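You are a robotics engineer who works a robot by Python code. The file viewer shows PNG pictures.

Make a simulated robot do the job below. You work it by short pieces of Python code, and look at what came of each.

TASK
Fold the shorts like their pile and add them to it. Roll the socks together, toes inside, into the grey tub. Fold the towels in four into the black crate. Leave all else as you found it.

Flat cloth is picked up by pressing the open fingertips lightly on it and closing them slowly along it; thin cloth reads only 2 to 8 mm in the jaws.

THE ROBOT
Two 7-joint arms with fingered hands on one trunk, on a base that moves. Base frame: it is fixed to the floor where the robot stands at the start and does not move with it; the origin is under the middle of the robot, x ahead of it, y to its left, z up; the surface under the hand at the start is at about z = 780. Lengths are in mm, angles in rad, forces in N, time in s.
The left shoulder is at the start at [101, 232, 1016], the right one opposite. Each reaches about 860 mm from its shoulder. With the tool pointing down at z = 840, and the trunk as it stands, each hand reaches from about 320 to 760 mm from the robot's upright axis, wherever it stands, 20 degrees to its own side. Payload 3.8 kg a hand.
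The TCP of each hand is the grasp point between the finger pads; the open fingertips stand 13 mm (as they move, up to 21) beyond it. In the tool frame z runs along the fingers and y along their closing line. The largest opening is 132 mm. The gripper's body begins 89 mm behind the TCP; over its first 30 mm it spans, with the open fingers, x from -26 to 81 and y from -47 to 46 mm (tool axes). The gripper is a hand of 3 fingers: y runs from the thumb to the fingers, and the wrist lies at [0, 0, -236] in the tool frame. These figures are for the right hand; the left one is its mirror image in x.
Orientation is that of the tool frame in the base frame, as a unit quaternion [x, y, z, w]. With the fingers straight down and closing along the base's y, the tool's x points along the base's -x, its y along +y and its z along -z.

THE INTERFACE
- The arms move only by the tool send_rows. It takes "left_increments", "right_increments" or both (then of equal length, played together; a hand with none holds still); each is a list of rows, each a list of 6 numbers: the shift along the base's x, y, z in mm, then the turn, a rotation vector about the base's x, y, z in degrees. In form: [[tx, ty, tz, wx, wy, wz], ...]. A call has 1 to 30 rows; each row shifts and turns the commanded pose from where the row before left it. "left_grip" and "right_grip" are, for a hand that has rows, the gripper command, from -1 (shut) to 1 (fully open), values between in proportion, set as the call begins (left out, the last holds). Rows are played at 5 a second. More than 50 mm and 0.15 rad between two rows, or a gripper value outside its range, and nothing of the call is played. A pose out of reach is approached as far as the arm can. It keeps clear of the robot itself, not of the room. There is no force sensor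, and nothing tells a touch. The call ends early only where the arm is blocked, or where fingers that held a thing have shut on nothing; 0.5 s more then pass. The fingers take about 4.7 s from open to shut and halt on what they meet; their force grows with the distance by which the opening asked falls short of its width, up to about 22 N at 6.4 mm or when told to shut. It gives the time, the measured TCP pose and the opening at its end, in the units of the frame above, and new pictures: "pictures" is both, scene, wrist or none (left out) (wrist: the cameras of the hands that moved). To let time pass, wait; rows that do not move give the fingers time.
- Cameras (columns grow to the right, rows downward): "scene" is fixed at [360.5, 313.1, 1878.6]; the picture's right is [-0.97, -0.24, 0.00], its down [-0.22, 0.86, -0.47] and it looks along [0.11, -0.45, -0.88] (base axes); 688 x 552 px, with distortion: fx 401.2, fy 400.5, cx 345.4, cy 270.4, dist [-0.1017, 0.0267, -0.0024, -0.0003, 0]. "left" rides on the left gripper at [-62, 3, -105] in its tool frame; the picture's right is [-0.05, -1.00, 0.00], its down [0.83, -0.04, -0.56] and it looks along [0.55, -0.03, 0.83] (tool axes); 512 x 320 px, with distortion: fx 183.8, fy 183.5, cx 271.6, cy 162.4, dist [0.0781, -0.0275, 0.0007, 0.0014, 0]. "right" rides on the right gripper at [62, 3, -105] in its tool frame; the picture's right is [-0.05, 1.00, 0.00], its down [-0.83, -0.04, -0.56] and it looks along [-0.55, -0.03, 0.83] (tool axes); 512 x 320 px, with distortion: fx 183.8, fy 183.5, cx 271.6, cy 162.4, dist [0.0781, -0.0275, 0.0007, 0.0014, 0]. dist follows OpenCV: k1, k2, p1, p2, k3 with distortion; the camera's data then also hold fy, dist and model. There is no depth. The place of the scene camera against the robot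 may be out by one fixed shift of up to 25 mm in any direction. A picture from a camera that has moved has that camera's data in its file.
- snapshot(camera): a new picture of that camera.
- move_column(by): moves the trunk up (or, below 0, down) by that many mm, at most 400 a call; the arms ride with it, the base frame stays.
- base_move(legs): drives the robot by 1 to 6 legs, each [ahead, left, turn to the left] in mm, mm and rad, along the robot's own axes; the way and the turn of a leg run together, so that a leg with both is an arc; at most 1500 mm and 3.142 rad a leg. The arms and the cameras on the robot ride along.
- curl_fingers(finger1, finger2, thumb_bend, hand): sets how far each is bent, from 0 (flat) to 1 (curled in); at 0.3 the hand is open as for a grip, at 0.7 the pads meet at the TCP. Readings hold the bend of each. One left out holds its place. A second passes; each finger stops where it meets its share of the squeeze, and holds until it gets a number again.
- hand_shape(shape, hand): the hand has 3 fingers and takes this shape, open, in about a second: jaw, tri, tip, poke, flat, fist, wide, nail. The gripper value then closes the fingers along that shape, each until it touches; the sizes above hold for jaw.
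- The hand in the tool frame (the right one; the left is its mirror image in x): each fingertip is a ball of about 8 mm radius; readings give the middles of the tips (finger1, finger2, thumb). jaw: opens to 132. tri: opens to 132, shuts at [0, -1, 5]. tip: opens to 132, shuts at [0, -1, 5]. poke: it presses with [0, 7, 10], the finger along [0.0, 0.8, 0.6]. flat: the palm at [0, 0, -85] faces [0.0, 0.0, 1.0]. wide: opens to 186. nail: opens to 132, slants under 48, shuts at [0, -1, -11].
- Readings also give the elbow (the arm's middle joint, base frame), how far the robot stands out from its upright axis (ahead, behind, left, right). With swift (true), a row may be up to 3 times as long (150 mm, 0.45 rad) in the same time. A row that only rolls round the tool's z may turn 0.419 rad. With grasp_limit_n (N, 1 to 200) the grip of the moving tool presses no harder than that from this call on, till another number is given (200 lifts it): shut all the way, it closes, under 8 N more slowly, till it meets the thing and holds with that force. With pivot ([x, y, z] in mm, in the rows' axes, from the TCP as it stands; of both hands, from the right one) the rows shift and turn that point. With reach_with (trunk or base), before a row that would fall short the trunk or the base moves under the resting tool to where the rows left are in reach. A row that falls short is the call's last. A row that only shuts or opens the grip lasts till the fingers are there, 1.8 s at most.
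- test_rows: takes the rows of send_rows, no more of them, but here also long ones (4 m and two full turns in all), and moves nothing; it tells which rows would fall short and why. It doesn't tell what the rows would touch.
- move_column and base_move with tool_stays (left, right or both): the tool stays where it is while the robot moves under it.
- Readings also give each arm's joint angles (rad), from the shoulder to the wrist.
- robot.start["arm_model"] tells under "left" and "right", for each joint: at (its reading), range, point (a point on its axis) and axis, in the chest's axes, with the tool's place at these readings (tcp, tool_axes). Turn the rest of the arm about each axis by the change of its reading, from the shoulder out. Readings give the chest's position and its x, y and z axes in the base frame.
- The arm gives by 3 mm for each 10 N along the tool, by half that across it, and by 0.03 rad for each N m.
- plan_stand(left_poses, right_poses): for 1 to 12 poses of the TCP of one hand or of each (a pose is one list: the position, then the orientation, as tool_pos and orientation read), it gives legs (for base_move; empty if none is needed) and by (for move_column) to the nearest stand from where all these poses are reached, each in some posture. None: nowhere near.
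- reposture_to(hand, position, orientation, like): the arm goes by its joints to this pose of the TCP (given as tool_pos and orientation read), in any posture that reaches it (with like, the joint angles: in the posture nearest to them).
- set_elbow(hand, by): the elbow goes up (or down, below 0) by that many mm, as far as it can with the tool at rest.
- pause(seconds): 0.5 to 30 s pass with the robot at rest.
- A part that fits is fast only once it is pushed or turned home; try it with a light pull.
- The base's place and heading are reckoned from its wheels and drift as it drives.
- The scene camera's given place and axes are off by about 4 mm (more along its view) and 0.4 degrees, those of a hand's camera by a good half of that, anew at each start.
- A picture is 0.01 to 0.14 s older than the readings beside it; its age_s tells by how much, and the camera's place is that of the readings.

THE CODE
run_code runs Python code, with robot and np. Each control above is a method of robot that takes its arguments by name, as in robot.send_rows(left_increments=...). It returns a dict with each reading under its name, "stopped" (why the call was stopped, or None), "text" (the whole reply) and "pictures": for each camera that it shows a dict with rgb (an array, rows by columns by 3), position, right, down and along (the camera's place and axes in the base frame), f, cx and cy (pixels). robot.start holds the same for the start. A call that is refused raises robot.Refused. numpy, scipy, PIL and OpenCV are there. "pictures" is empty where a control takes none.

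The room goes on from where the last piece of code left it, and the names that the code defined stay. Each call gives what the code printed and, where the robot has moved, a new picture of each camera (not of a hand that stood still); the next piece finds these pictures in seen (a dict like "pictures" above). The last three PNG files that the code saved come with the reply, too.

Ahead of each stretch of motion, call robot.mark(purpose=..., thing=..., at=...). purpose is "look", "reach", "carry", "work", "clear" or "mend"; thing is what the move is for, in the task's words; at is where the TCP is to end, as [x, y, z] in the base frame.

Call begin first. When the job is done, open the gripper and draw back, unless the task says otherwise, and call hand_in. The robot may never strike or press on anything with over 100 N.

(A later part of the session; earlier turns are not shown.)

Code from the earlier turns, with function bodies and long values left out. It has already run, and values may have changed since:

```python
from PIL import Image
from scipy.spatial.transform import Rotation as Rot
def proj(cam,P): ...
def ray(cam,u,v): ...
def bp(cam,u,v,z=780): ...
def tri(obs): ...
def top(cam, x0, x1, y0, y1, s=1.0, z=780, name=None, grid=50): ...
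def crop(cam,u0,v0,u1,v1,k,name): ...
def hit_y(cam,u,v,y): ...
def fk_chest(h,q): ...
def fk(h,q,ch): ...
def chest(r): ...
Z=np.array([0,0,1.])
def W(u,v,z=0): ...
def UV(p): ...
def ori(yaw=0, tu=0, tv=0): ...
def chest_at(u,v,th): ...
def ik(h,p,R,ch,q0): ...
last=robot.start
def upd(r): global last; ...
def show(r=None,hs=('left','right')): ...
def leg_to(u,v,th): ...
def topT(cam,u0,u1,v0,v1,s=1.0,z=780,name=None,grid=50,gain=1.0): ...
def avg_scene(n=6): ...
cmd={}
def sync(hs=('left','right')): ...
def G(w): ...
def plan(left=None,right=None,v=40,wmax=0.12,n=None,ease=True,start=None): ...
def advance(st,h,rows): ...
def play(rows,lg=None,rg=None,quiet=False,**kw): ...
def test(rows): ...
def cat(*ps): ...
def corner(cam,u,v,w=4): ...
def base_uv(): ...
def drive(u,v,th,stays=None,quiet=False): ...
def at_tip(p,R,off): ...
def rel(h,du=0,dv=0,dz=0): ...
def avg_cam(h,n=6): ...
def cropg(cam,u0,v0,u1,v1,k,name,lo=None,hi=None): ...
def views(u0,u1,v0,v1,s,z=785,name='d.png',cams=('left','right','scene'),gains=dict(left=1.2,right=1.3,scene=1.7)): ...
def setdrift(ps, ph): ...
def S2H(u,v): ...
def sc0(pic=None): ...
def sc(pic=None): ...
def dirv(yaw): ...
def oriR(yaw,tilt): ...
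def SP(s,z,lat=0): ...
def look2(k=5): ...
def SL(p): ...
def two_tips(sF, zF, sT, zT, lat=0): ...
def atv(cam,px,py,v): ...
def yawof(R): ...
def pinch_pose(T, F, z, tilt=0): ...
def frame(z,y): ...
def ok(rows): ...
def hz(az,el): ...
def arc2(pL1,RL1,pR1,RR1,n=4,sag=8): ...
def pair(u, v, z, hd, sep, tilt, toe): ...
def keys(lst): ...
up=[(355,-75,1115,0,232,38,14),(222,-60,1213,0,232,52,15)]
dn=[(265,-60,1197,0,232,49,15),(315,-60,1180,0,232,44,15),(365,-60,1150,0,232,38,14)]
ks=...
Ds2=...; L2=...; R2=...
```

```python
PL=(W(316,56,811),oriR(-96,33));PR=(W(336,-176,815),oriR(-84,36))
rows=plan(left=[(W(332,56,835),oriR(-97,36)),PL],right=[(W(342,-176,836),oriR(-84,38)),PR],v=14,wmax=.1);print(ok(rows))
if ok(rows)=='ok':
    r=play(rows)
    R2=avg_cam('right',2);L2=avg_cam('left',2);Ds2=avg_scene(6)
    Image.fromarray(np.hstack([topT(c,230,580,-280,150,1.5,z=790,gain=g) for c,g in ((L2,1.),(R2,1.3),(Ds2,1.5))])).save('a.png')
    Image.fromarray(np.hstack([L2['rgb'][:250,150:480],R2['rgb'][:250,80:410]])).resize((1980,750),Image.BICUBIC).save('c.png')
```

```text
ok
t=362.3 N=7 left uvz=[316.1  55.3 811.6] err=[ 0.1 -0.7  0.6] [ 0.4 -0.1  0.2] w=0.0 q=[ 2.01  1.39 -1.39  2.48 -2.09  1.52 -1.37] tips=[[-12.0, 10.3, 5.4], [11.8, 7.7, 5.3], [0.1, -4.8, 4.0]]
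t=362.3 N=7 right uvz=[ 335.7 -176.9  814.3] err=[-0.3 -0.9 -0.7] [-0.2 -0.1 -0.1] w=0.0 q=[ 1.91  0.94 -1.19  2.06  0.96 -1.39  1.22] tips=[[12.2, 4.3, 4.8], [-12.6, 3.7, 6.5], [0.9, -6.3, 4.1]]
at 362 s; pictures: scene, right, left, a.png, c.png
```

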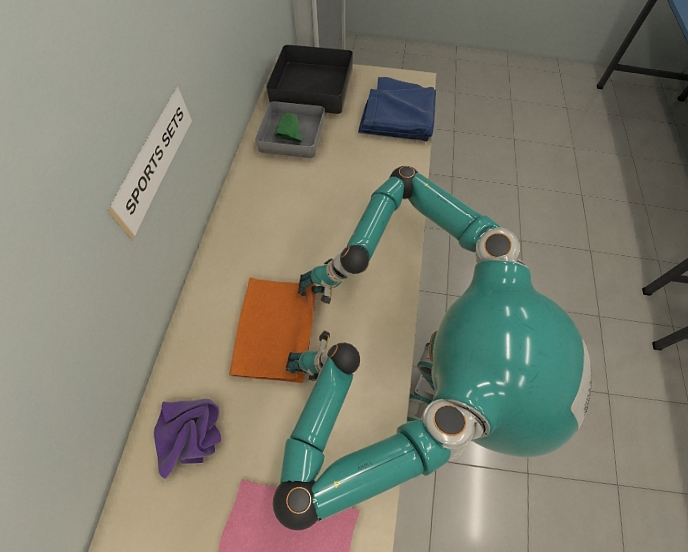

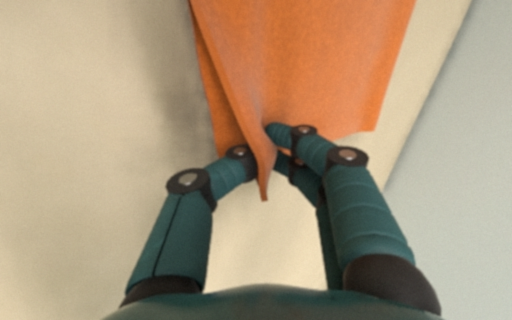

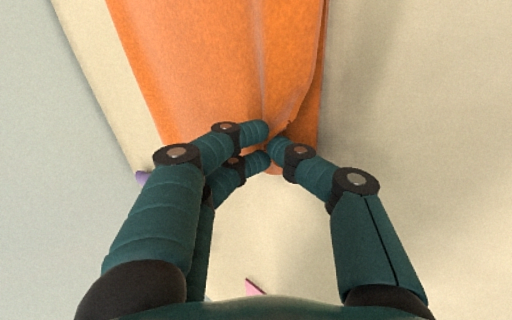

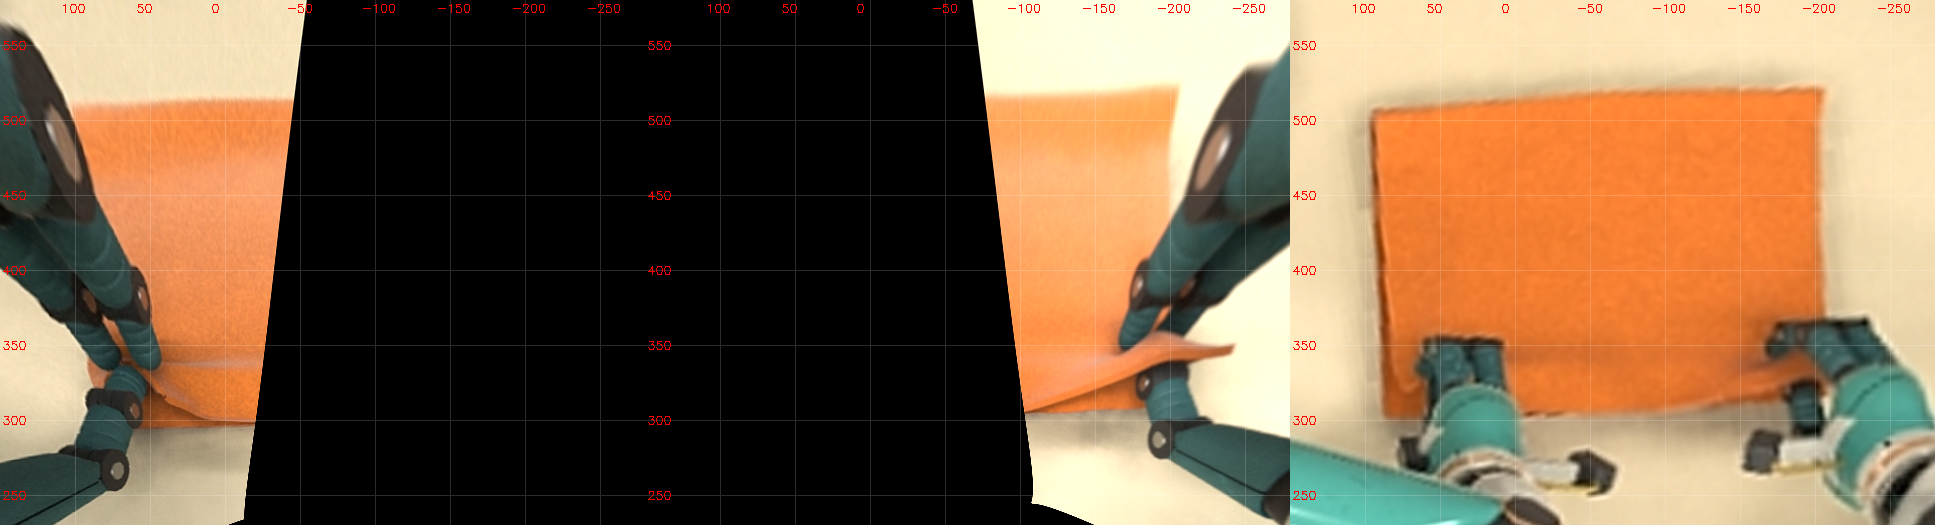

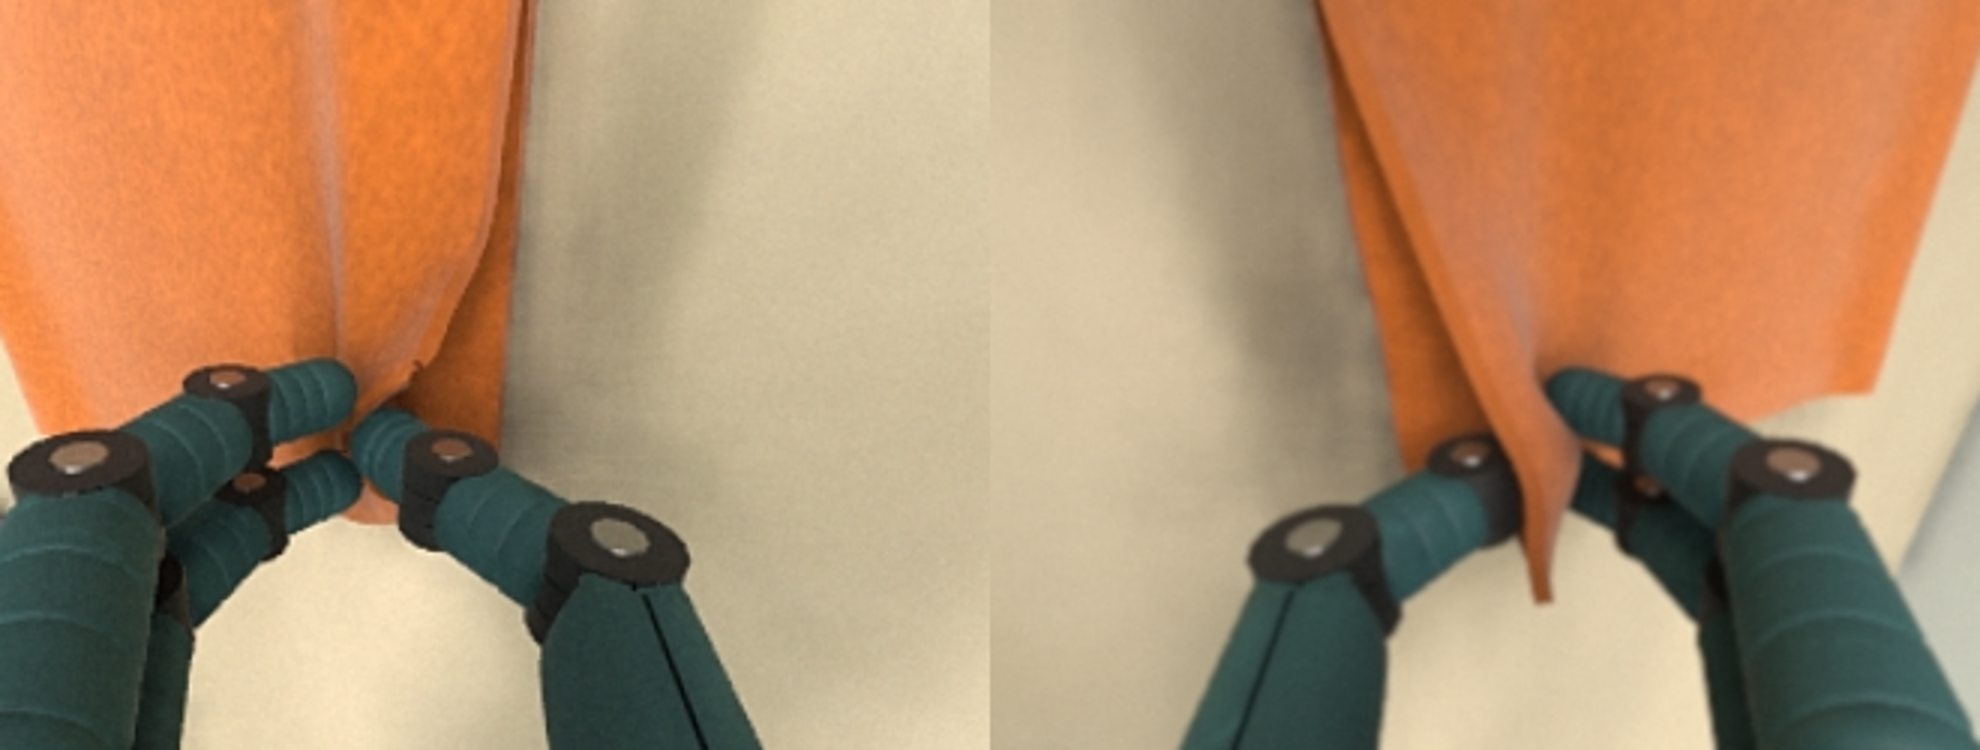

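```python
robot.mark(purpose='clear',thing='towels',at=W(300,-176,870).tolist())
rows=plan(left=[(W(304,58,812),oriR(-96,28)),(W(278,60,820),oriR(-94,17)),(W(284,58,875),oriR(-80,6))],right=[(W(324,-178,816),oriR(-84,33)),(W(296,-180,824),oriR(-84,25)),(W(298,-172,878),oriR(-72,8))],v=13,wmax=.1);print(ok(rows))
if ok(rows)=='ok':
    r=play(rows,lg=26,rg=26)
    R2=avg_cam('right',2);L2=avg_cam('left',2);Ds2=avg_scene(6)
    Image.fromarray(np.hstack([topT(c,230,580,-280,150,1.5,z=788,gain=g) for c,g in ((L2,1.),(R2,1.3),(Ds2,1.5))])).save('a.png')
    Image.fromarray(np.hstack([L2['rgb'][:250,100:430],R2['rgb'][:250,130:460]])).resize((1980,750),Image.BICUBIC).save('c.png')
```

```text
ok
t=364.6 N=9 left uvz=[283.6  57.6 875.5] err=[-0.4 -0.4  0.5] [ 0.1  0.2 -0.1] w=26.4 q=[ 2.17  1.37 -1.26  2.15 -1.37  1.63 -1.42] tips=[[-11.8, 20.4, 5.1], [11.9, 20.9, 5.2], [0.3, -22.2, 4.2]]
t=364.6 N=9 right uvz=[ 297.8 -172.8  877.5] err=[-0.2 -0.8 -0.5] [-0.2  0.1  0. ] w=27.5 q=[ 2.11  0.83 -1.1   1.71  1.59 -1.69  0.78] tips=[[12.1, 21.5, 5.3], [-11.5, 22.1, 4.8], [0.5, -22.2, 5.2]]
at 365 s; pictures: scene, right, left, a.png, c.png
```

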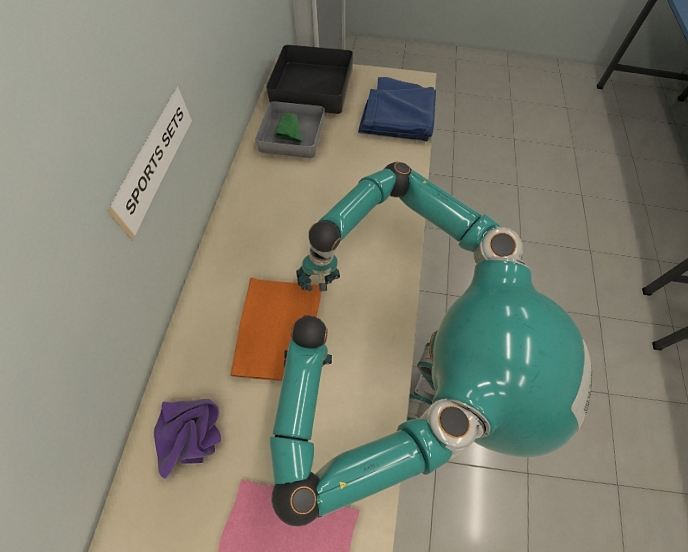

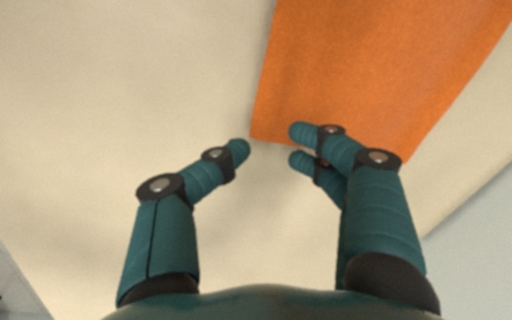

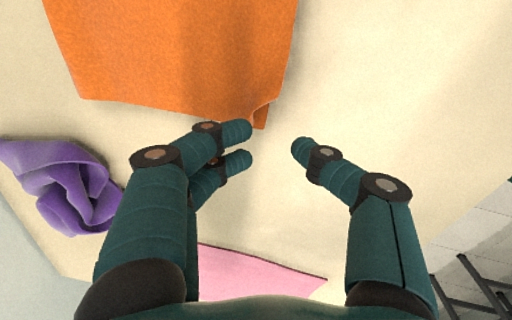

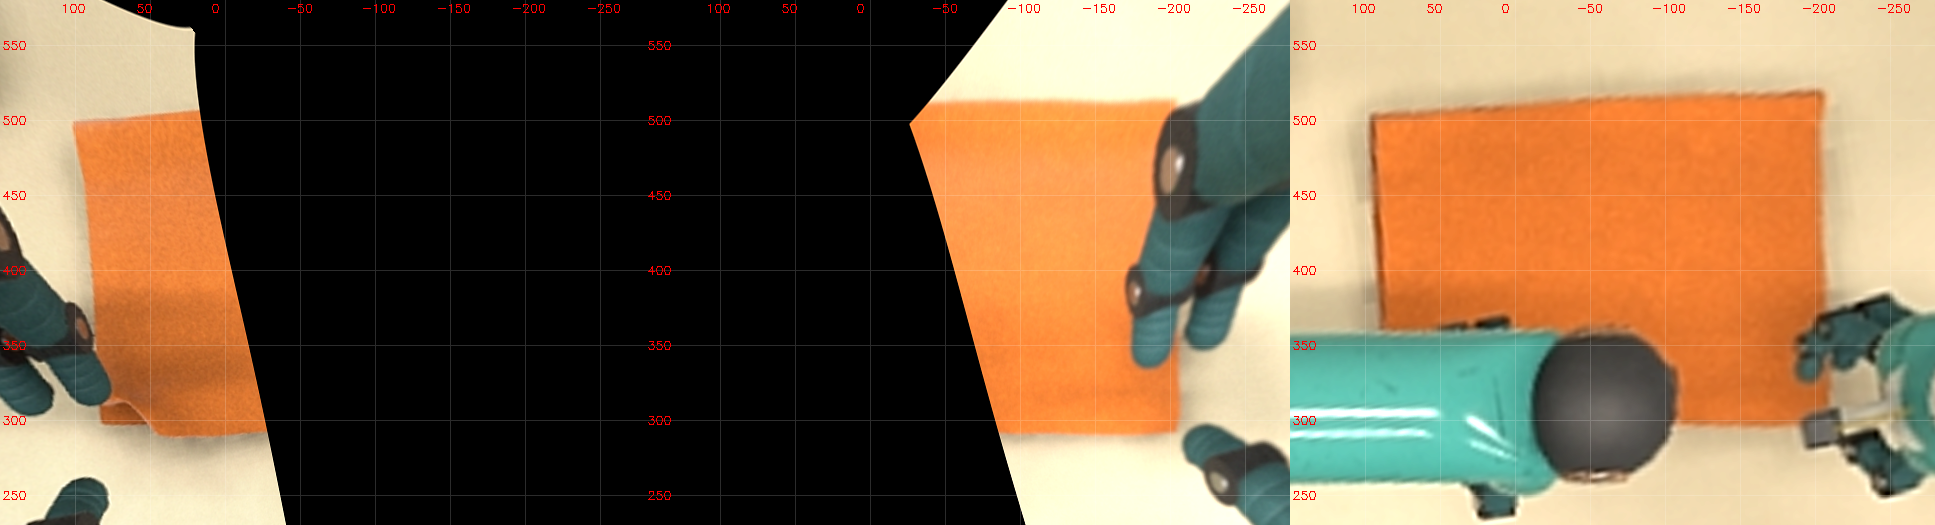

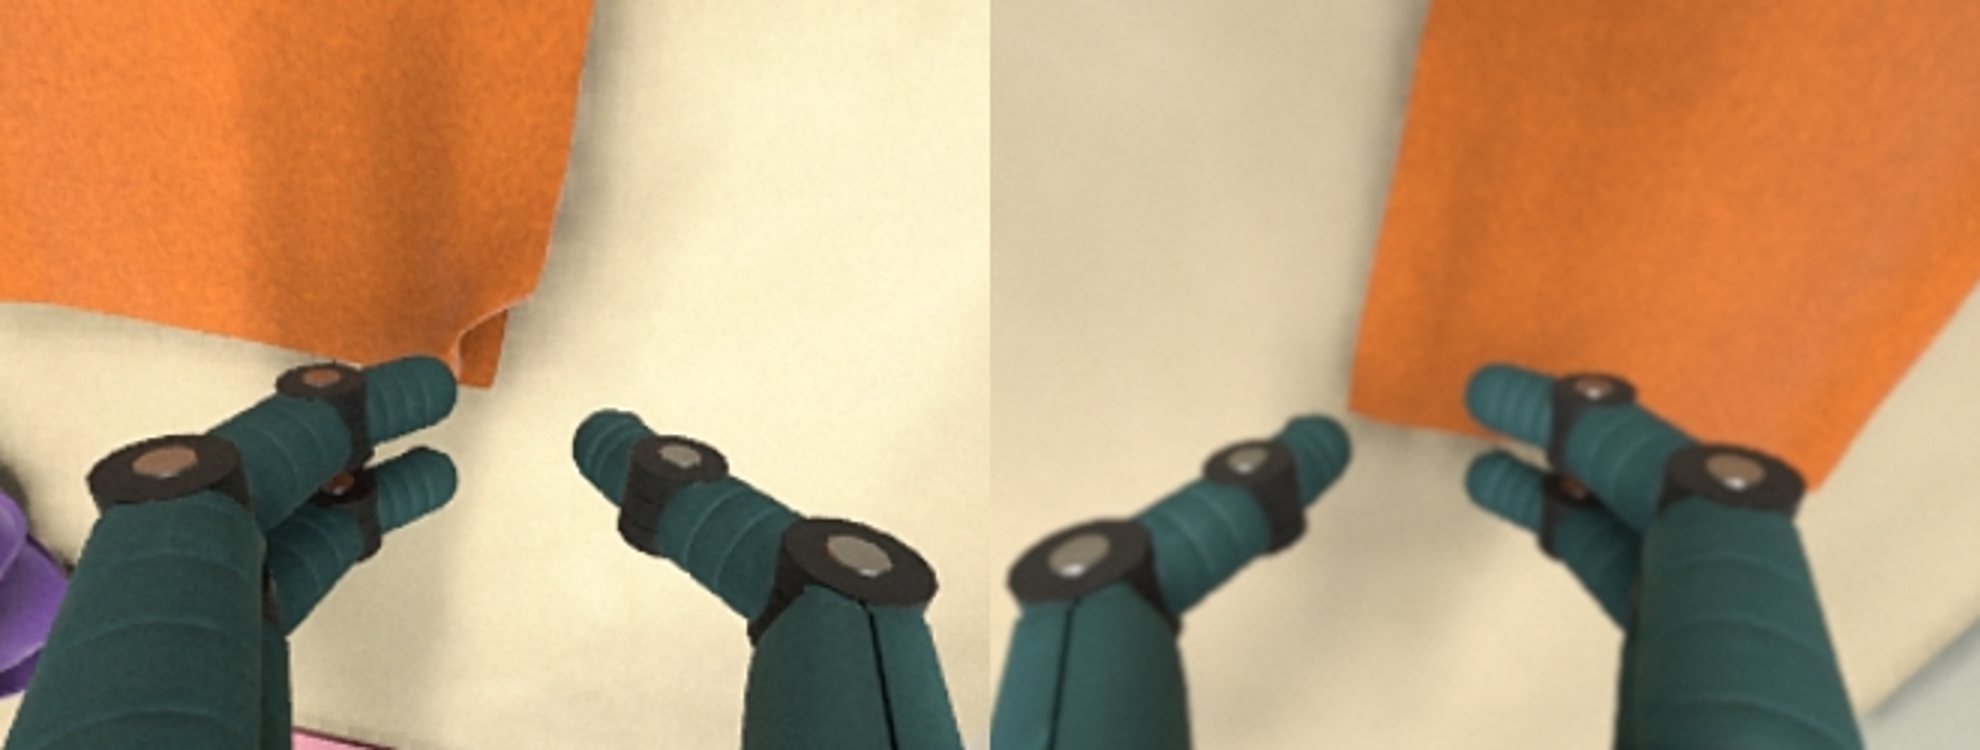

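```python
pL=W(478,-53,793);pR=W(335,-59.5,797)
rows=plan(left=[(W(400,25,880),ori(-40,3)),(pL+50*Z,ori(2.5))],right=[(W(305,-130,880),ori(-36,3)),(pR+50*Z,ori(2.5))],v=30,wmax=.14);print(ok(rows))
if ok(rows)=='ok':
    robot.mark(purpose='reach',thing='towels',at=pL.tolist())
    r=play(rows,lg=40,rg=40)
    R2=avg_cam('right',2);L2=avg_cam('left',2);Ds2=avg_scene(4)
    Image.fromarray(np.hstack([topT(c,230,580,-280,150,1.5,z=788,gain=g) for c,g in ((L2,1.),(R2,1.3),(Ds2,1.5))])).save('a.png')
```

```text
ok
t=367.5 N=12 left uvz=[477.8 -53.1 842.6] err=[-0.2 -0.1 -0.4] [0.2 0.2 0.3] w=40.0 q=[ 2.19  0.77 -1.39  0.95 -1.44  1.64 -0.59] tips=[[-11.8, 29.0, 4.3], [11.6, 27.4, 4.7], [0.5, -28.4, 4.3]]
t=367.5 N=12 right uvz=[334.8 -60.4 846. ] err=[-0.2 -0.9 -1. ] [ 0.  -0.3  0. ] w=40.7 q=[ 2.19  0.41 -1.17  1.22  1.57 -1.73 -0.59] tips=[[11.8, 28.2, 4.8], [-12.7, 27.5, 5.2], [-0.1, -29.4, 3.2]]
at 367 s; pictures: scene, right, left, a.png
```

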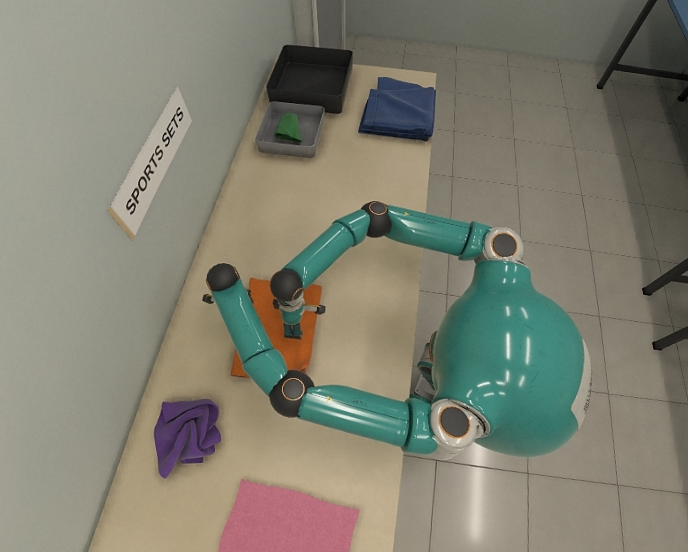

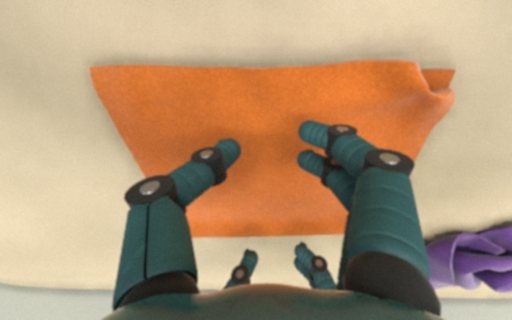

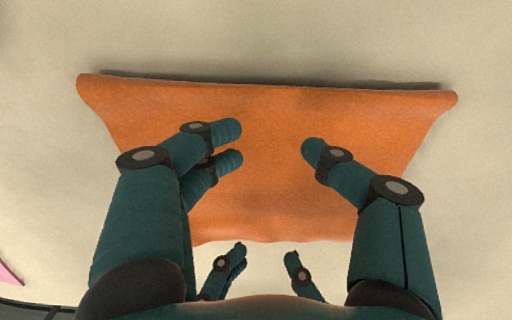

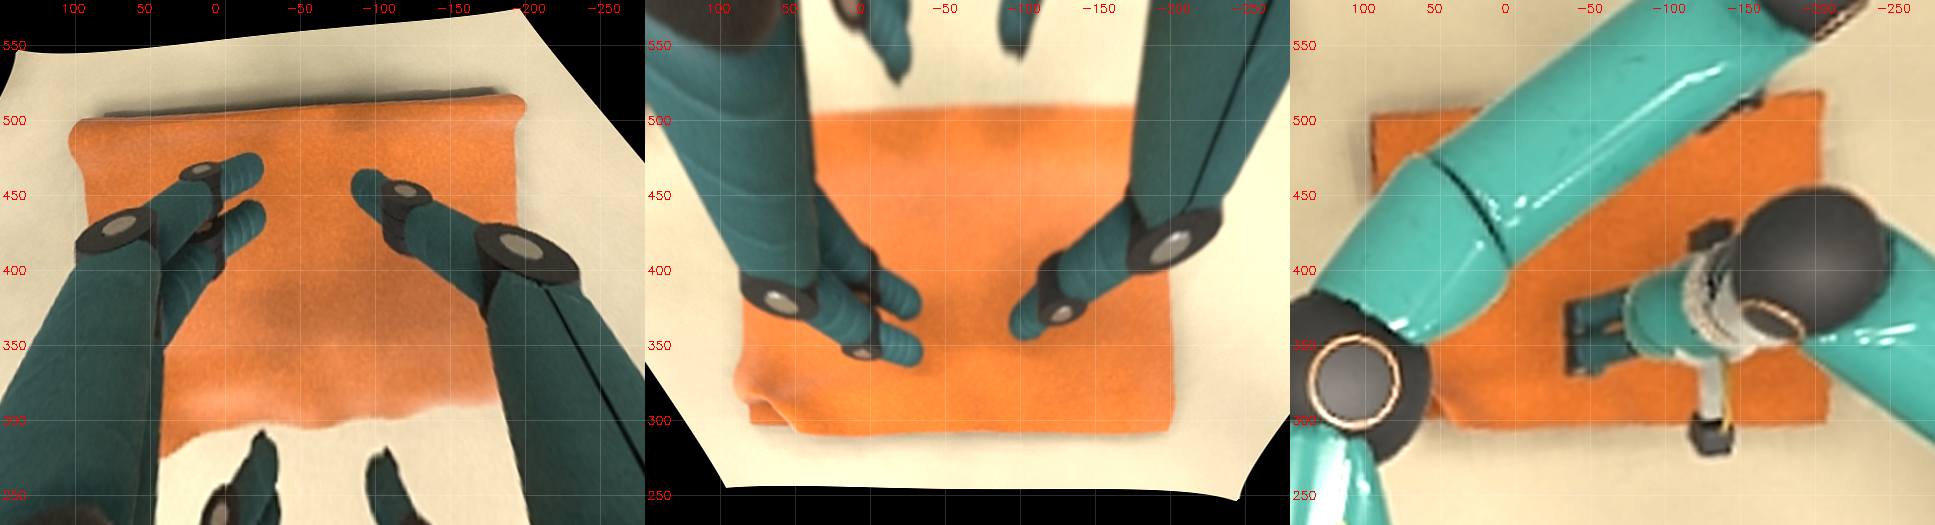

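```python
pL=W(478,-50,794);pR=W(335,-59,797.5)
r=play(plan(left=[(pL+12*Z,ori(3.5)),(pL,ori(3.5))],right=[(pR+12*Z,ori(3.5)),(pR,ori(3.5))],v=14))
R2=avg_cam('right',1);L2=avg_cam('left',1)
Image.fromarray(np.hstack([L2['rgb'][40:240,120:420],R2['rgb'][40:240,120:420]])).resize((1800,600),Image.BICUBIC).save('c.png')
```

```text
t=369.0 N=6 left uvz=[478.  -49.9 795.2] err=[0.  0.1 1.2] [0.3 0.1 0.1] w=40.0 q=[ 2.12  0.78 -1.4   0.99 -1.46  1.56 -0.56] tips=[[-11.8, 29.0, 4.3], [11.6, 27.4, 4.7], [0.5, -28.4, 4.3]]
t=369.0 N=6 right uvz=[334.5 -59.5 799.2] err=[-0.5 -0.5  1.7] [ 0.1  0.  -0.1] w=40.9 q=[ 2.12  0.4  -1.22  1.24  1.53 -1.66 -0.6 ] tips=[[11.8, 28.2, 4.8], [-12.7, 27.5, 5.2], [-0.1, -29.4, 3.2]]
at 369 s; pictures: scene, right, left, c.png
```

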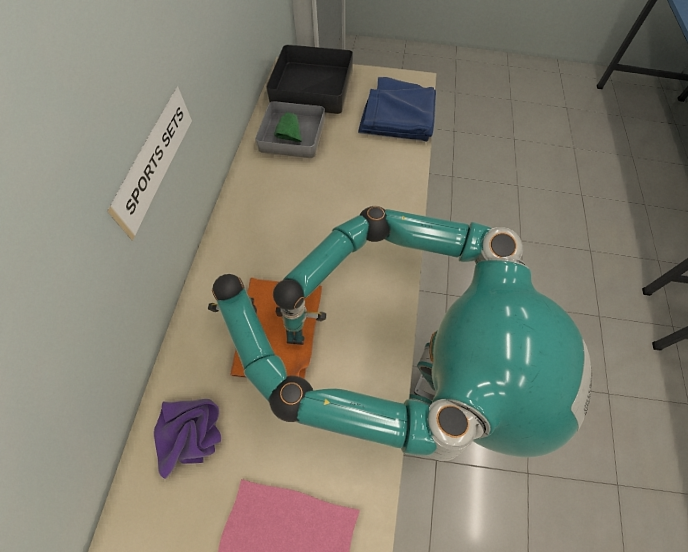

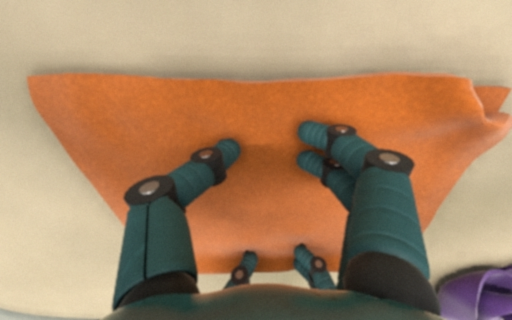

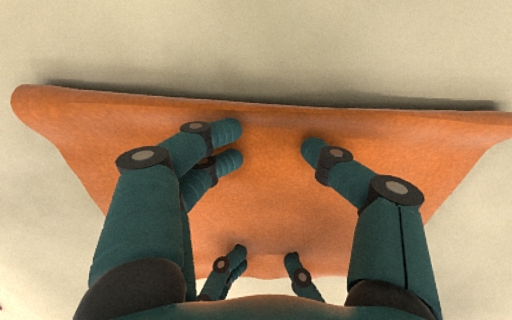

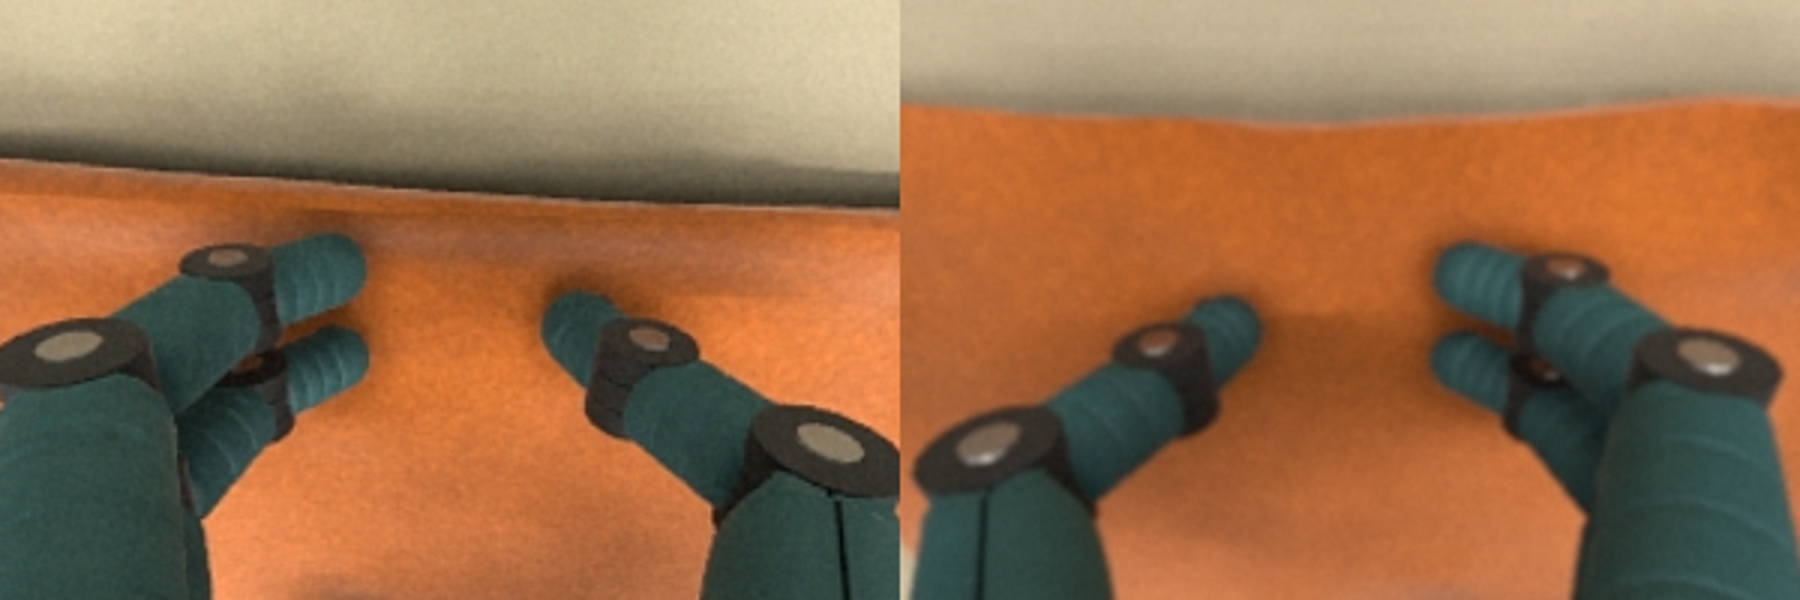

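```python
rows=cat(plan(left=[(rel('left',dz=-1.3),None)],right=[(rel('right',dz=-1.3),None)],n=1,ease=False),{'left':np.zeros((8,6)),'right':np.zeros((8,6))})
r=play(rows,lg=0,rg=0,grasp_limit_n=200)
robot.mark(purpose='work',thing='towels',at=W(478,-50,880).tolist())
r=play(plan(left=[(W(476,-50,875),ori(3.5,4))],right=[(W(332,-59,878),ori(3.5,2))],v=20))
R2=avg_cam('right',1);L2=avg_cam('left',1)
Image.fromarray(np.hstack([L2['rgb'],R2['rgb']])).resize((2048,640),Image.BICUBIC).save('c.png')
```

```text
t=371.6 N=9 left uvz=[477.  -50.1 795.7] err=[-1.  -0.1  3. ] [0.3 0.  0.2] w=4.4 q=[ 2.12  0.78 -1.4   0.99 -1.46  1.56 -0.56] tips=[[-11.9, 8.6, 5.8], [12.0, 8.8, 5.7], [0.1, -17.9, 5.5]]
t=371.6 N=9 right uvz=[334.5 -58.3 798.7] err=[-0.5  0.7  2.5] [ 0.2 -0.2  0.1] w=6.6 q=[ 2.12  0.4  -1.22  1.24  1.53 -1.66 -0.6 ] tips=[[12.2, 8.2, 3.7], [-11.7, 8.5, 5.4], [-0.3, -13.5, 3.8]]
t=373.3 N=6 left uvz=[475.5 -50.  875. ] err=[-0.5 -0.   0. ] [ 0.   0.5 -0.1] w=3.5 q=[ 2.25  0.83 -1.4   1.06 -1.44  1.63 -0.52] tips=[[-11.8, 5.1, 4.7], [12.0, 5.6, 4.1], [0.3, -11.9, 3.0]]
t=373.3 N=6 right uvz=[332.4 -60.3 877.2] err=[ 0.4 -1.3 -0.8] [0.1 0.2 0.2] w=6.2 q=[ 2.24  0.43 -1.16  1.24  1.6  -1.75 -0.59] tips=[[12.5, 6.7, 3.9], [-11.7, 8.5, 5.4], [0.6, -13.5, 4.0]]
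at 373 s; pictures: scene, right, left
```

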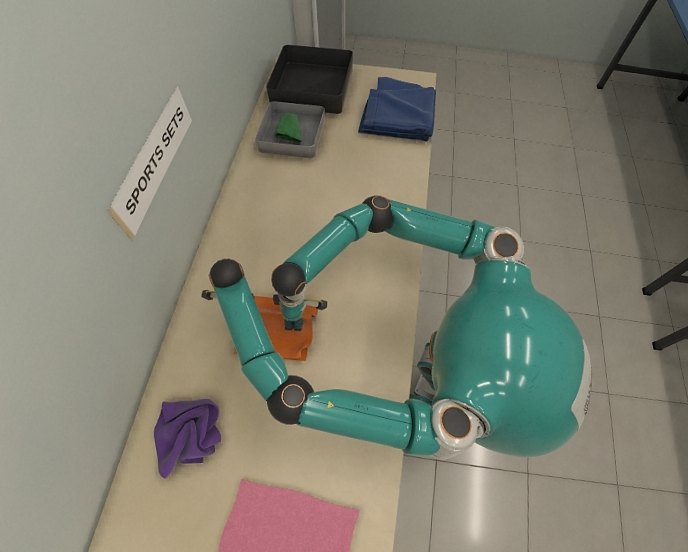

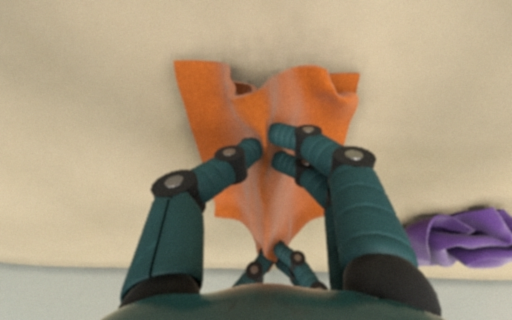

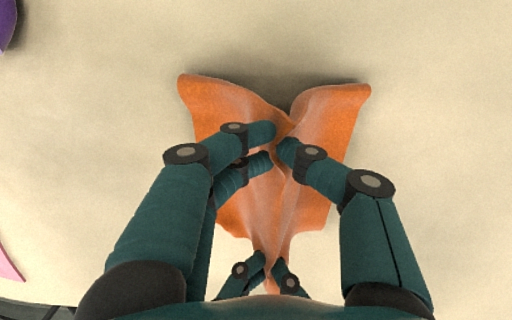

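```python
Ds=avg_scene(8)
cropg(Ds,255,30,365,125,10,'a.png',0,120)
for z in (870,885):
    topT(Ds,300,740,-1330,-900,2,z=z,gain=3.0,name='b.png' if z==870 else 'c.png')
```

```text
at 373 s; pictures: a.png, b.png, c.png
```

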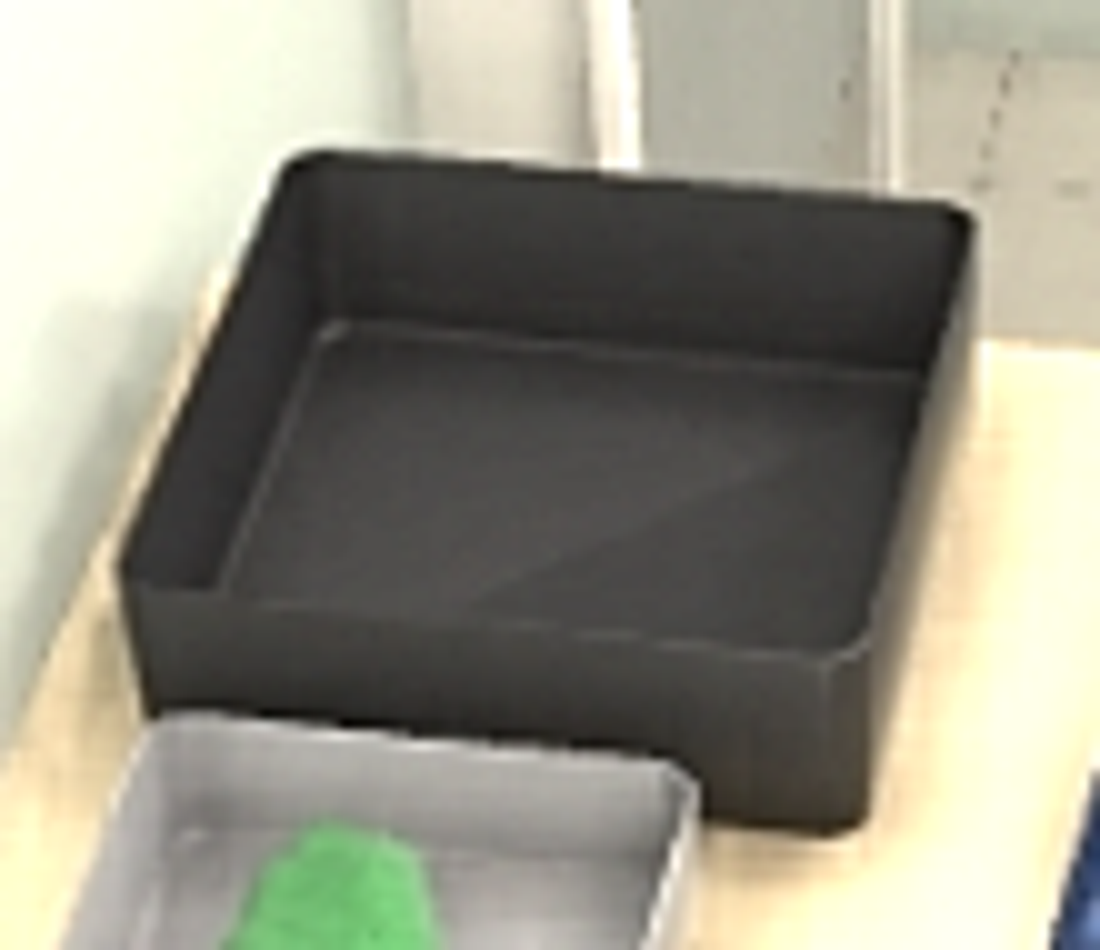

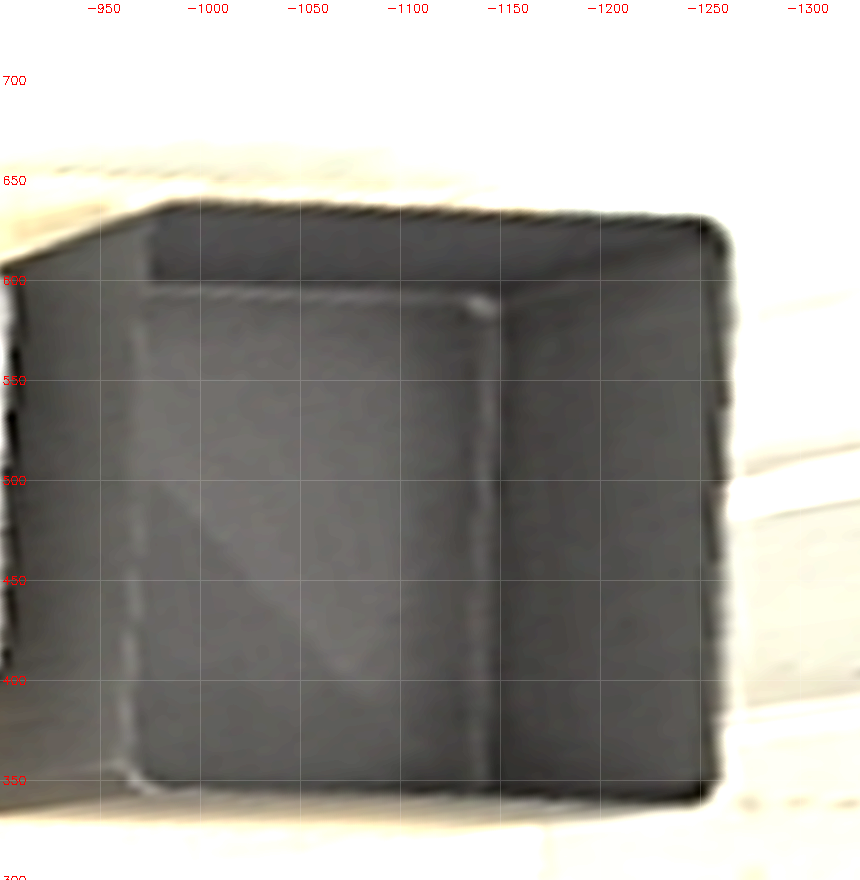

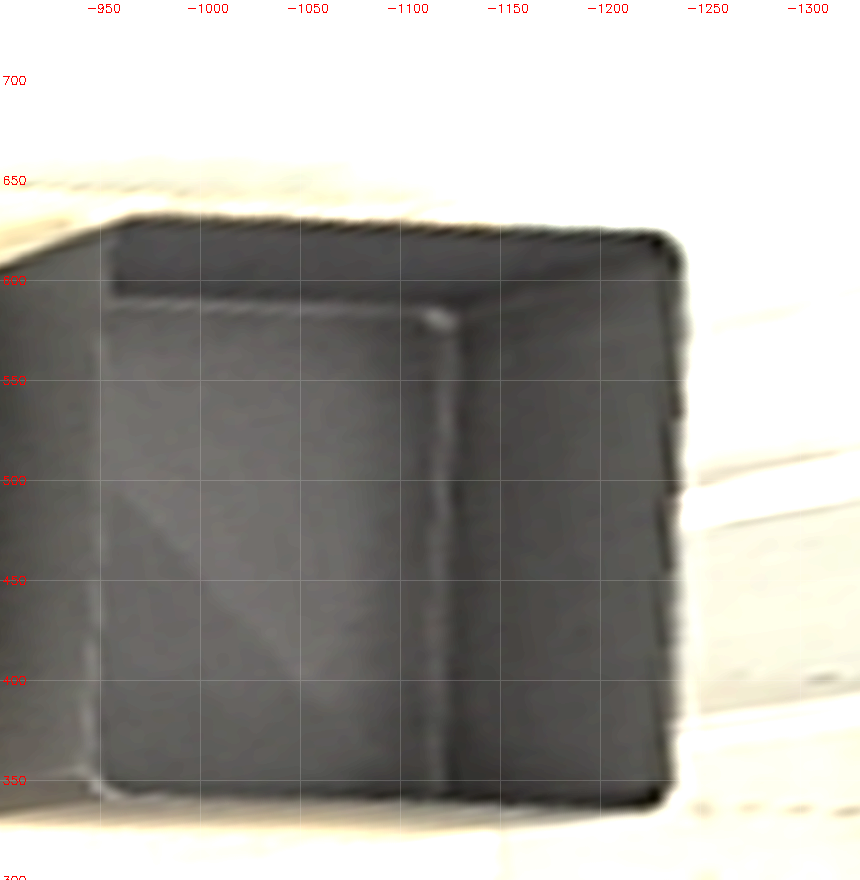

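```python
def pair2(u,v,z,hd,sep,tilt,toe=0,dzr=3):
    # cameras outward: fingers near, thumbs far; tilt<0: tips point ahead
    e=np.array([-np.sin(np.radians(hd)),np.cos(np.radians(hd))])
    a=np.array([u,v])+e*sep/2;b=np.array([u,v])-e*sep/2
    return (W(a[0],a[1],z),oriR(90+hd-toe,tilt)),(W(b[0],b[1],z+dzr),oriR(90+hd+toe,tilt))
def keys2(lst):
    P=[pair2(*k) for k in lst];return dict(left=[p[0] for p in P],right=[p[1] for p in P])
ks=[(400,-56,945,-82,145,0),(380,-68,1005,-60,145,-6),(360,-90,1040,-36,145,-14),(350,-125,1060,-15,145,-22)]
rows=plan(**keys2(ks),v=24,wmax=.11);print(ok(rows),len(rows['left']))
if ok(rows)=='ok':
    robot.mark(purpose='carry',thing='towels',at=W(455,-1115,810).tolist())
    r=play(rows)
    R2=robot.snapshot(camera='right')['pictures']['right'];L2=robot.snapshot(camera='left')['pictures']['left'];Ds2=sc()
    Image.fromarray(np.hstack([L2['rgb'],R2['rgb']])).resize((2048,640),Image.BICUBIC).save('a.png')
    cropg(Ds2,220,200,380,380,5,'c.png',0,200)
```

```text
ok 16
t=377.0 N=16 left uvz=[ 368.   -56.  1060.7] err=[-0.7 -1.1  0.7] [-0.6 -0.2 -0.3] w=3.1 q=[ 2.61  1.07 -1.35  1.62 -1.4   1.69  1.13] tips=[[-12.3, 4.1, 5.1], [12.0, 5.6, 4.1], [0.0, -11.8, 2.9]]
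t=377.0 N=16 right uvz=[ 330.5 -195.2 1062.9] err=[-0.7 -0.2 -0.1] [-0.1 -0.1  0.5] w=5.5 q=[ 2.58  0.87 -1.26  1.49  1.68 -1.76 -1.95] tips=[[11.5, 5.3, 3.1], [-11.4, 6.1, 4.3], [0.6, -13.5, 4.0]]
at 377 s; pictures: scene, right, left, c.png
```

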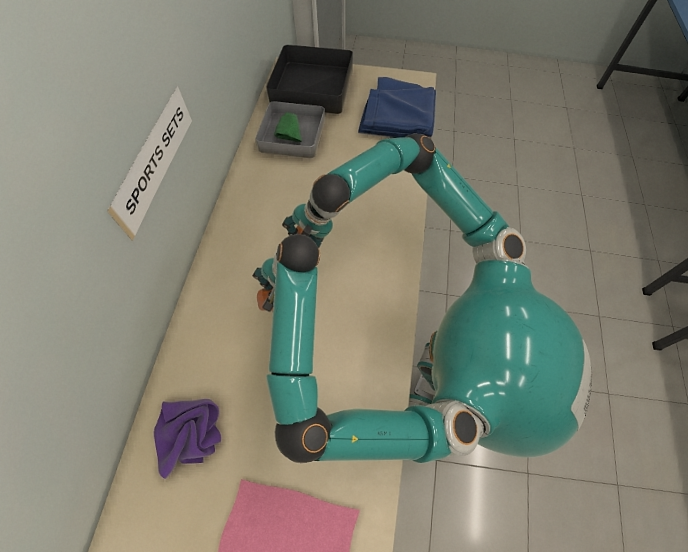

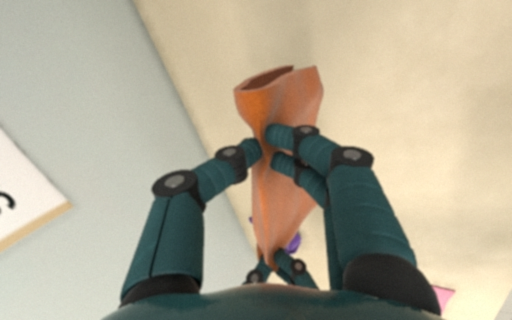

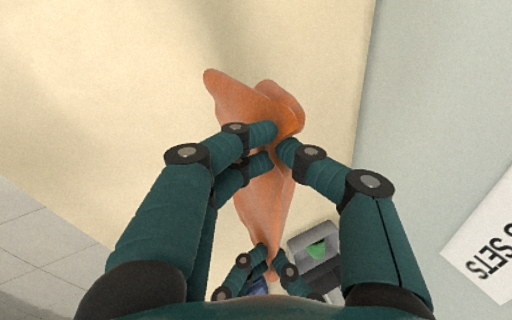

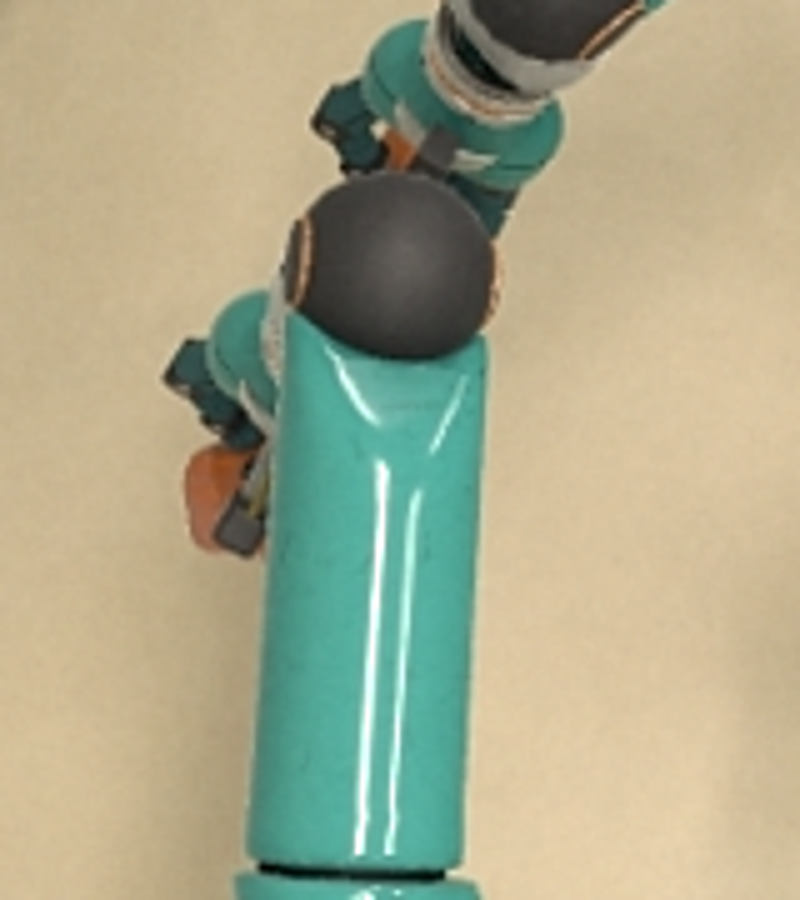

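```python
R2=avg_cam('right',4);L2=avg_cam('left',4)
cropg(R2,200,40,360,280,4,'a.png',20,220);cropg(L2,170,40,340,290,4,'b.png',20,240)
```

```text
at 377 s; pictures: a.png, b.png
```

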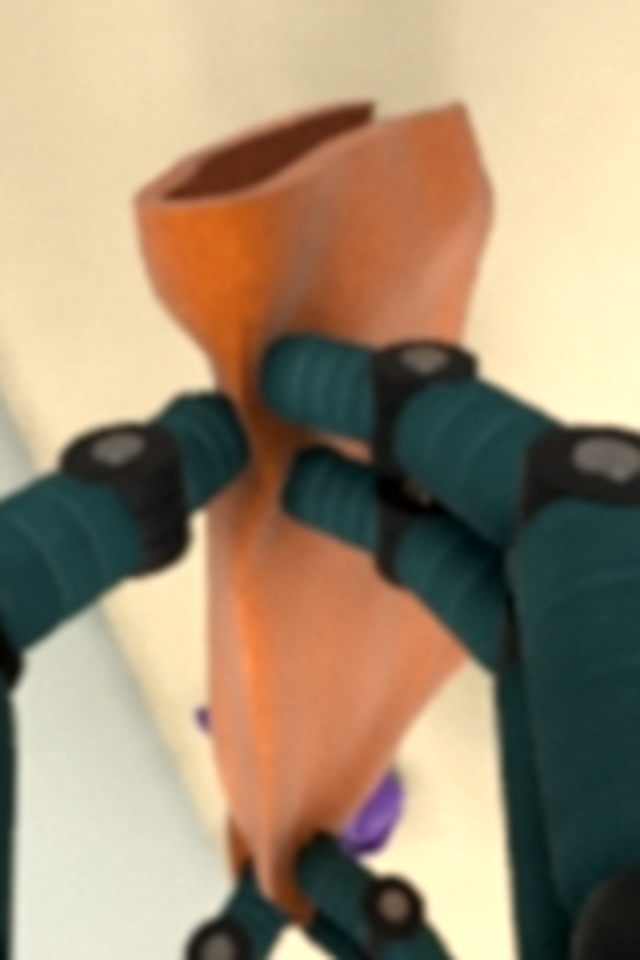

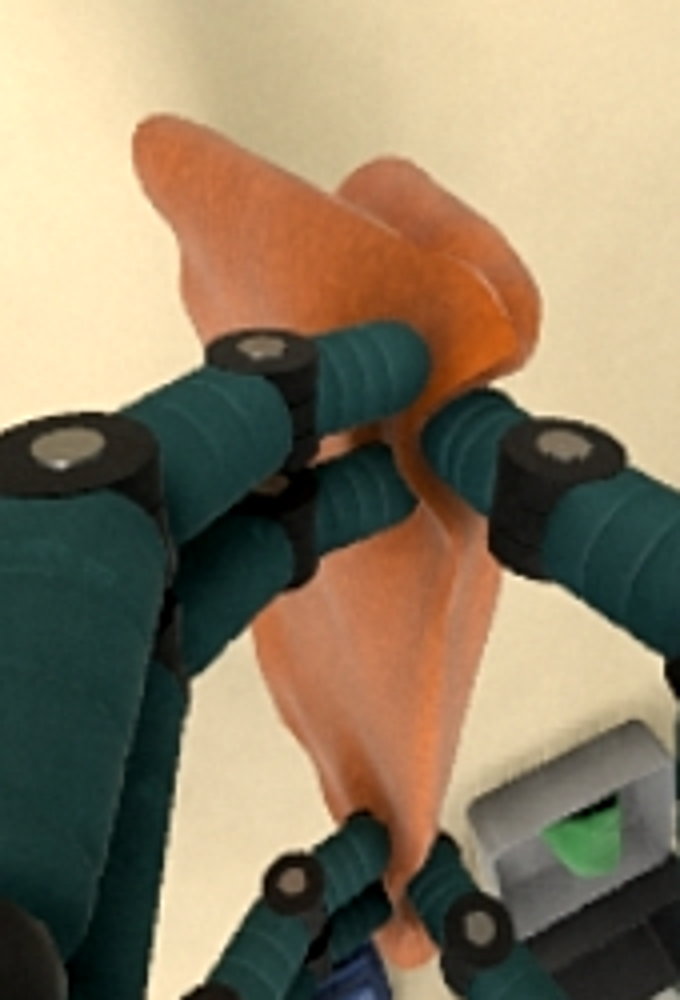

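```python
Rr=Rot.from_quat(last['right_orientation']);pr=np.array(last['right_tool_pos']);xa=Rr.apply([1,0,0])
for px in [(315.7,65.7),(323,91),(293.5,65.5),(234,91)]:
    d=ray(R2,*px);o=R2['position']
    print(px,[(x,(UV(o+d*((x-(o-pr)@xa)/(d@xa)))-UV(pr)).round(0)) for x in (40,30,10,0)])
Rl=Rot.from_quat(last['left_orientation']);pl=np.array(last['left_tool_pos']);xa=Rl.apply([-1,0,0])
for px in [(208,69),(267,79)]:
    d=ray(L2,*px);o=L2['position']
    print(px,[(x,(UV(o+d*((x-(o-pl)@xa)/(d@xa)))-UV(pl)).round(0)) for x in (35,25,15)])
```

```text
(315.7, 65.7) [(40, array([-18., -37., -82.])), (30, array([  -1.,  -31., -162.])), (10, array([  33.,  -19., -323.])), (0, array([  50.,  -14., -404.]))]
(323, 91) [(40, array([-38., -31.,   2.])), (30, array([-30., -23., -40.])), (10, array([ -13.,   -7., -125.])), (0, array([  -5.,    1., -167.]))]
(293.5, 65.5) [(40, array([  1., -42., -86.])), (30, array([  28.,  -38., -168.])), (10, array([  80.,  -31., -332.])), (0, array([ 106.,  -28., -415.]))]
(234, 91) [(40, array([  5., -43.,   9.])), (30, array([ 33., -40., -31.])), (10, array([  89.,  -34., -109.])), (0, array([ 117.,  -31., -149.]))]
(208, 69) [(35, array([ -13.,   39., -103.])), (25, array([  -8.,   26., -177.])), (15, array([  -4.,   14., -251.]))]
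(267, 79) [(35, array([ 25.,  29., -54.])), (25, array([  44.,   13., -109.])), (15, array([  62.,   -3., -165.]))]
at 377 s; pictures: none, as the robot has not moved
```

```python
r=drive(-203,-1095,-2)
R2=avg_cam('right',2);L2=avg_cam('left',2);Ds2=avg_scene(3)
Image.fromarray(np.hstack([topT(c,200,740,-1400,-800,1.0,z=868,gain=g) for c,g in ((L2,1.6),(R2,1.8),(Ds2,2))])).save('a.png')
cropg(Ds2,250,0,470,160,5,'c.png',0,200)
```

```text
t 390.7 stopped stopped in leg 1: the robot was blocked (the scanner: something stands in the base's way); the commanded pose is now the measured one base [ -198.8 -1035.     -2.7] chest z 1004.8
   left [ 368.1 -960.3 1060.1] 3.3 [ 2.61  1.07 -1.35  1.62 -1.4   1.69  1.13]
   right [  362.1 -1102.8  1062.7] 5.5 [ 2.58  0.86 -1.26  1.49  1.68 -1.76 -1.95]
at 391 s; pictures: scene, right, left, a.png, c.png
```

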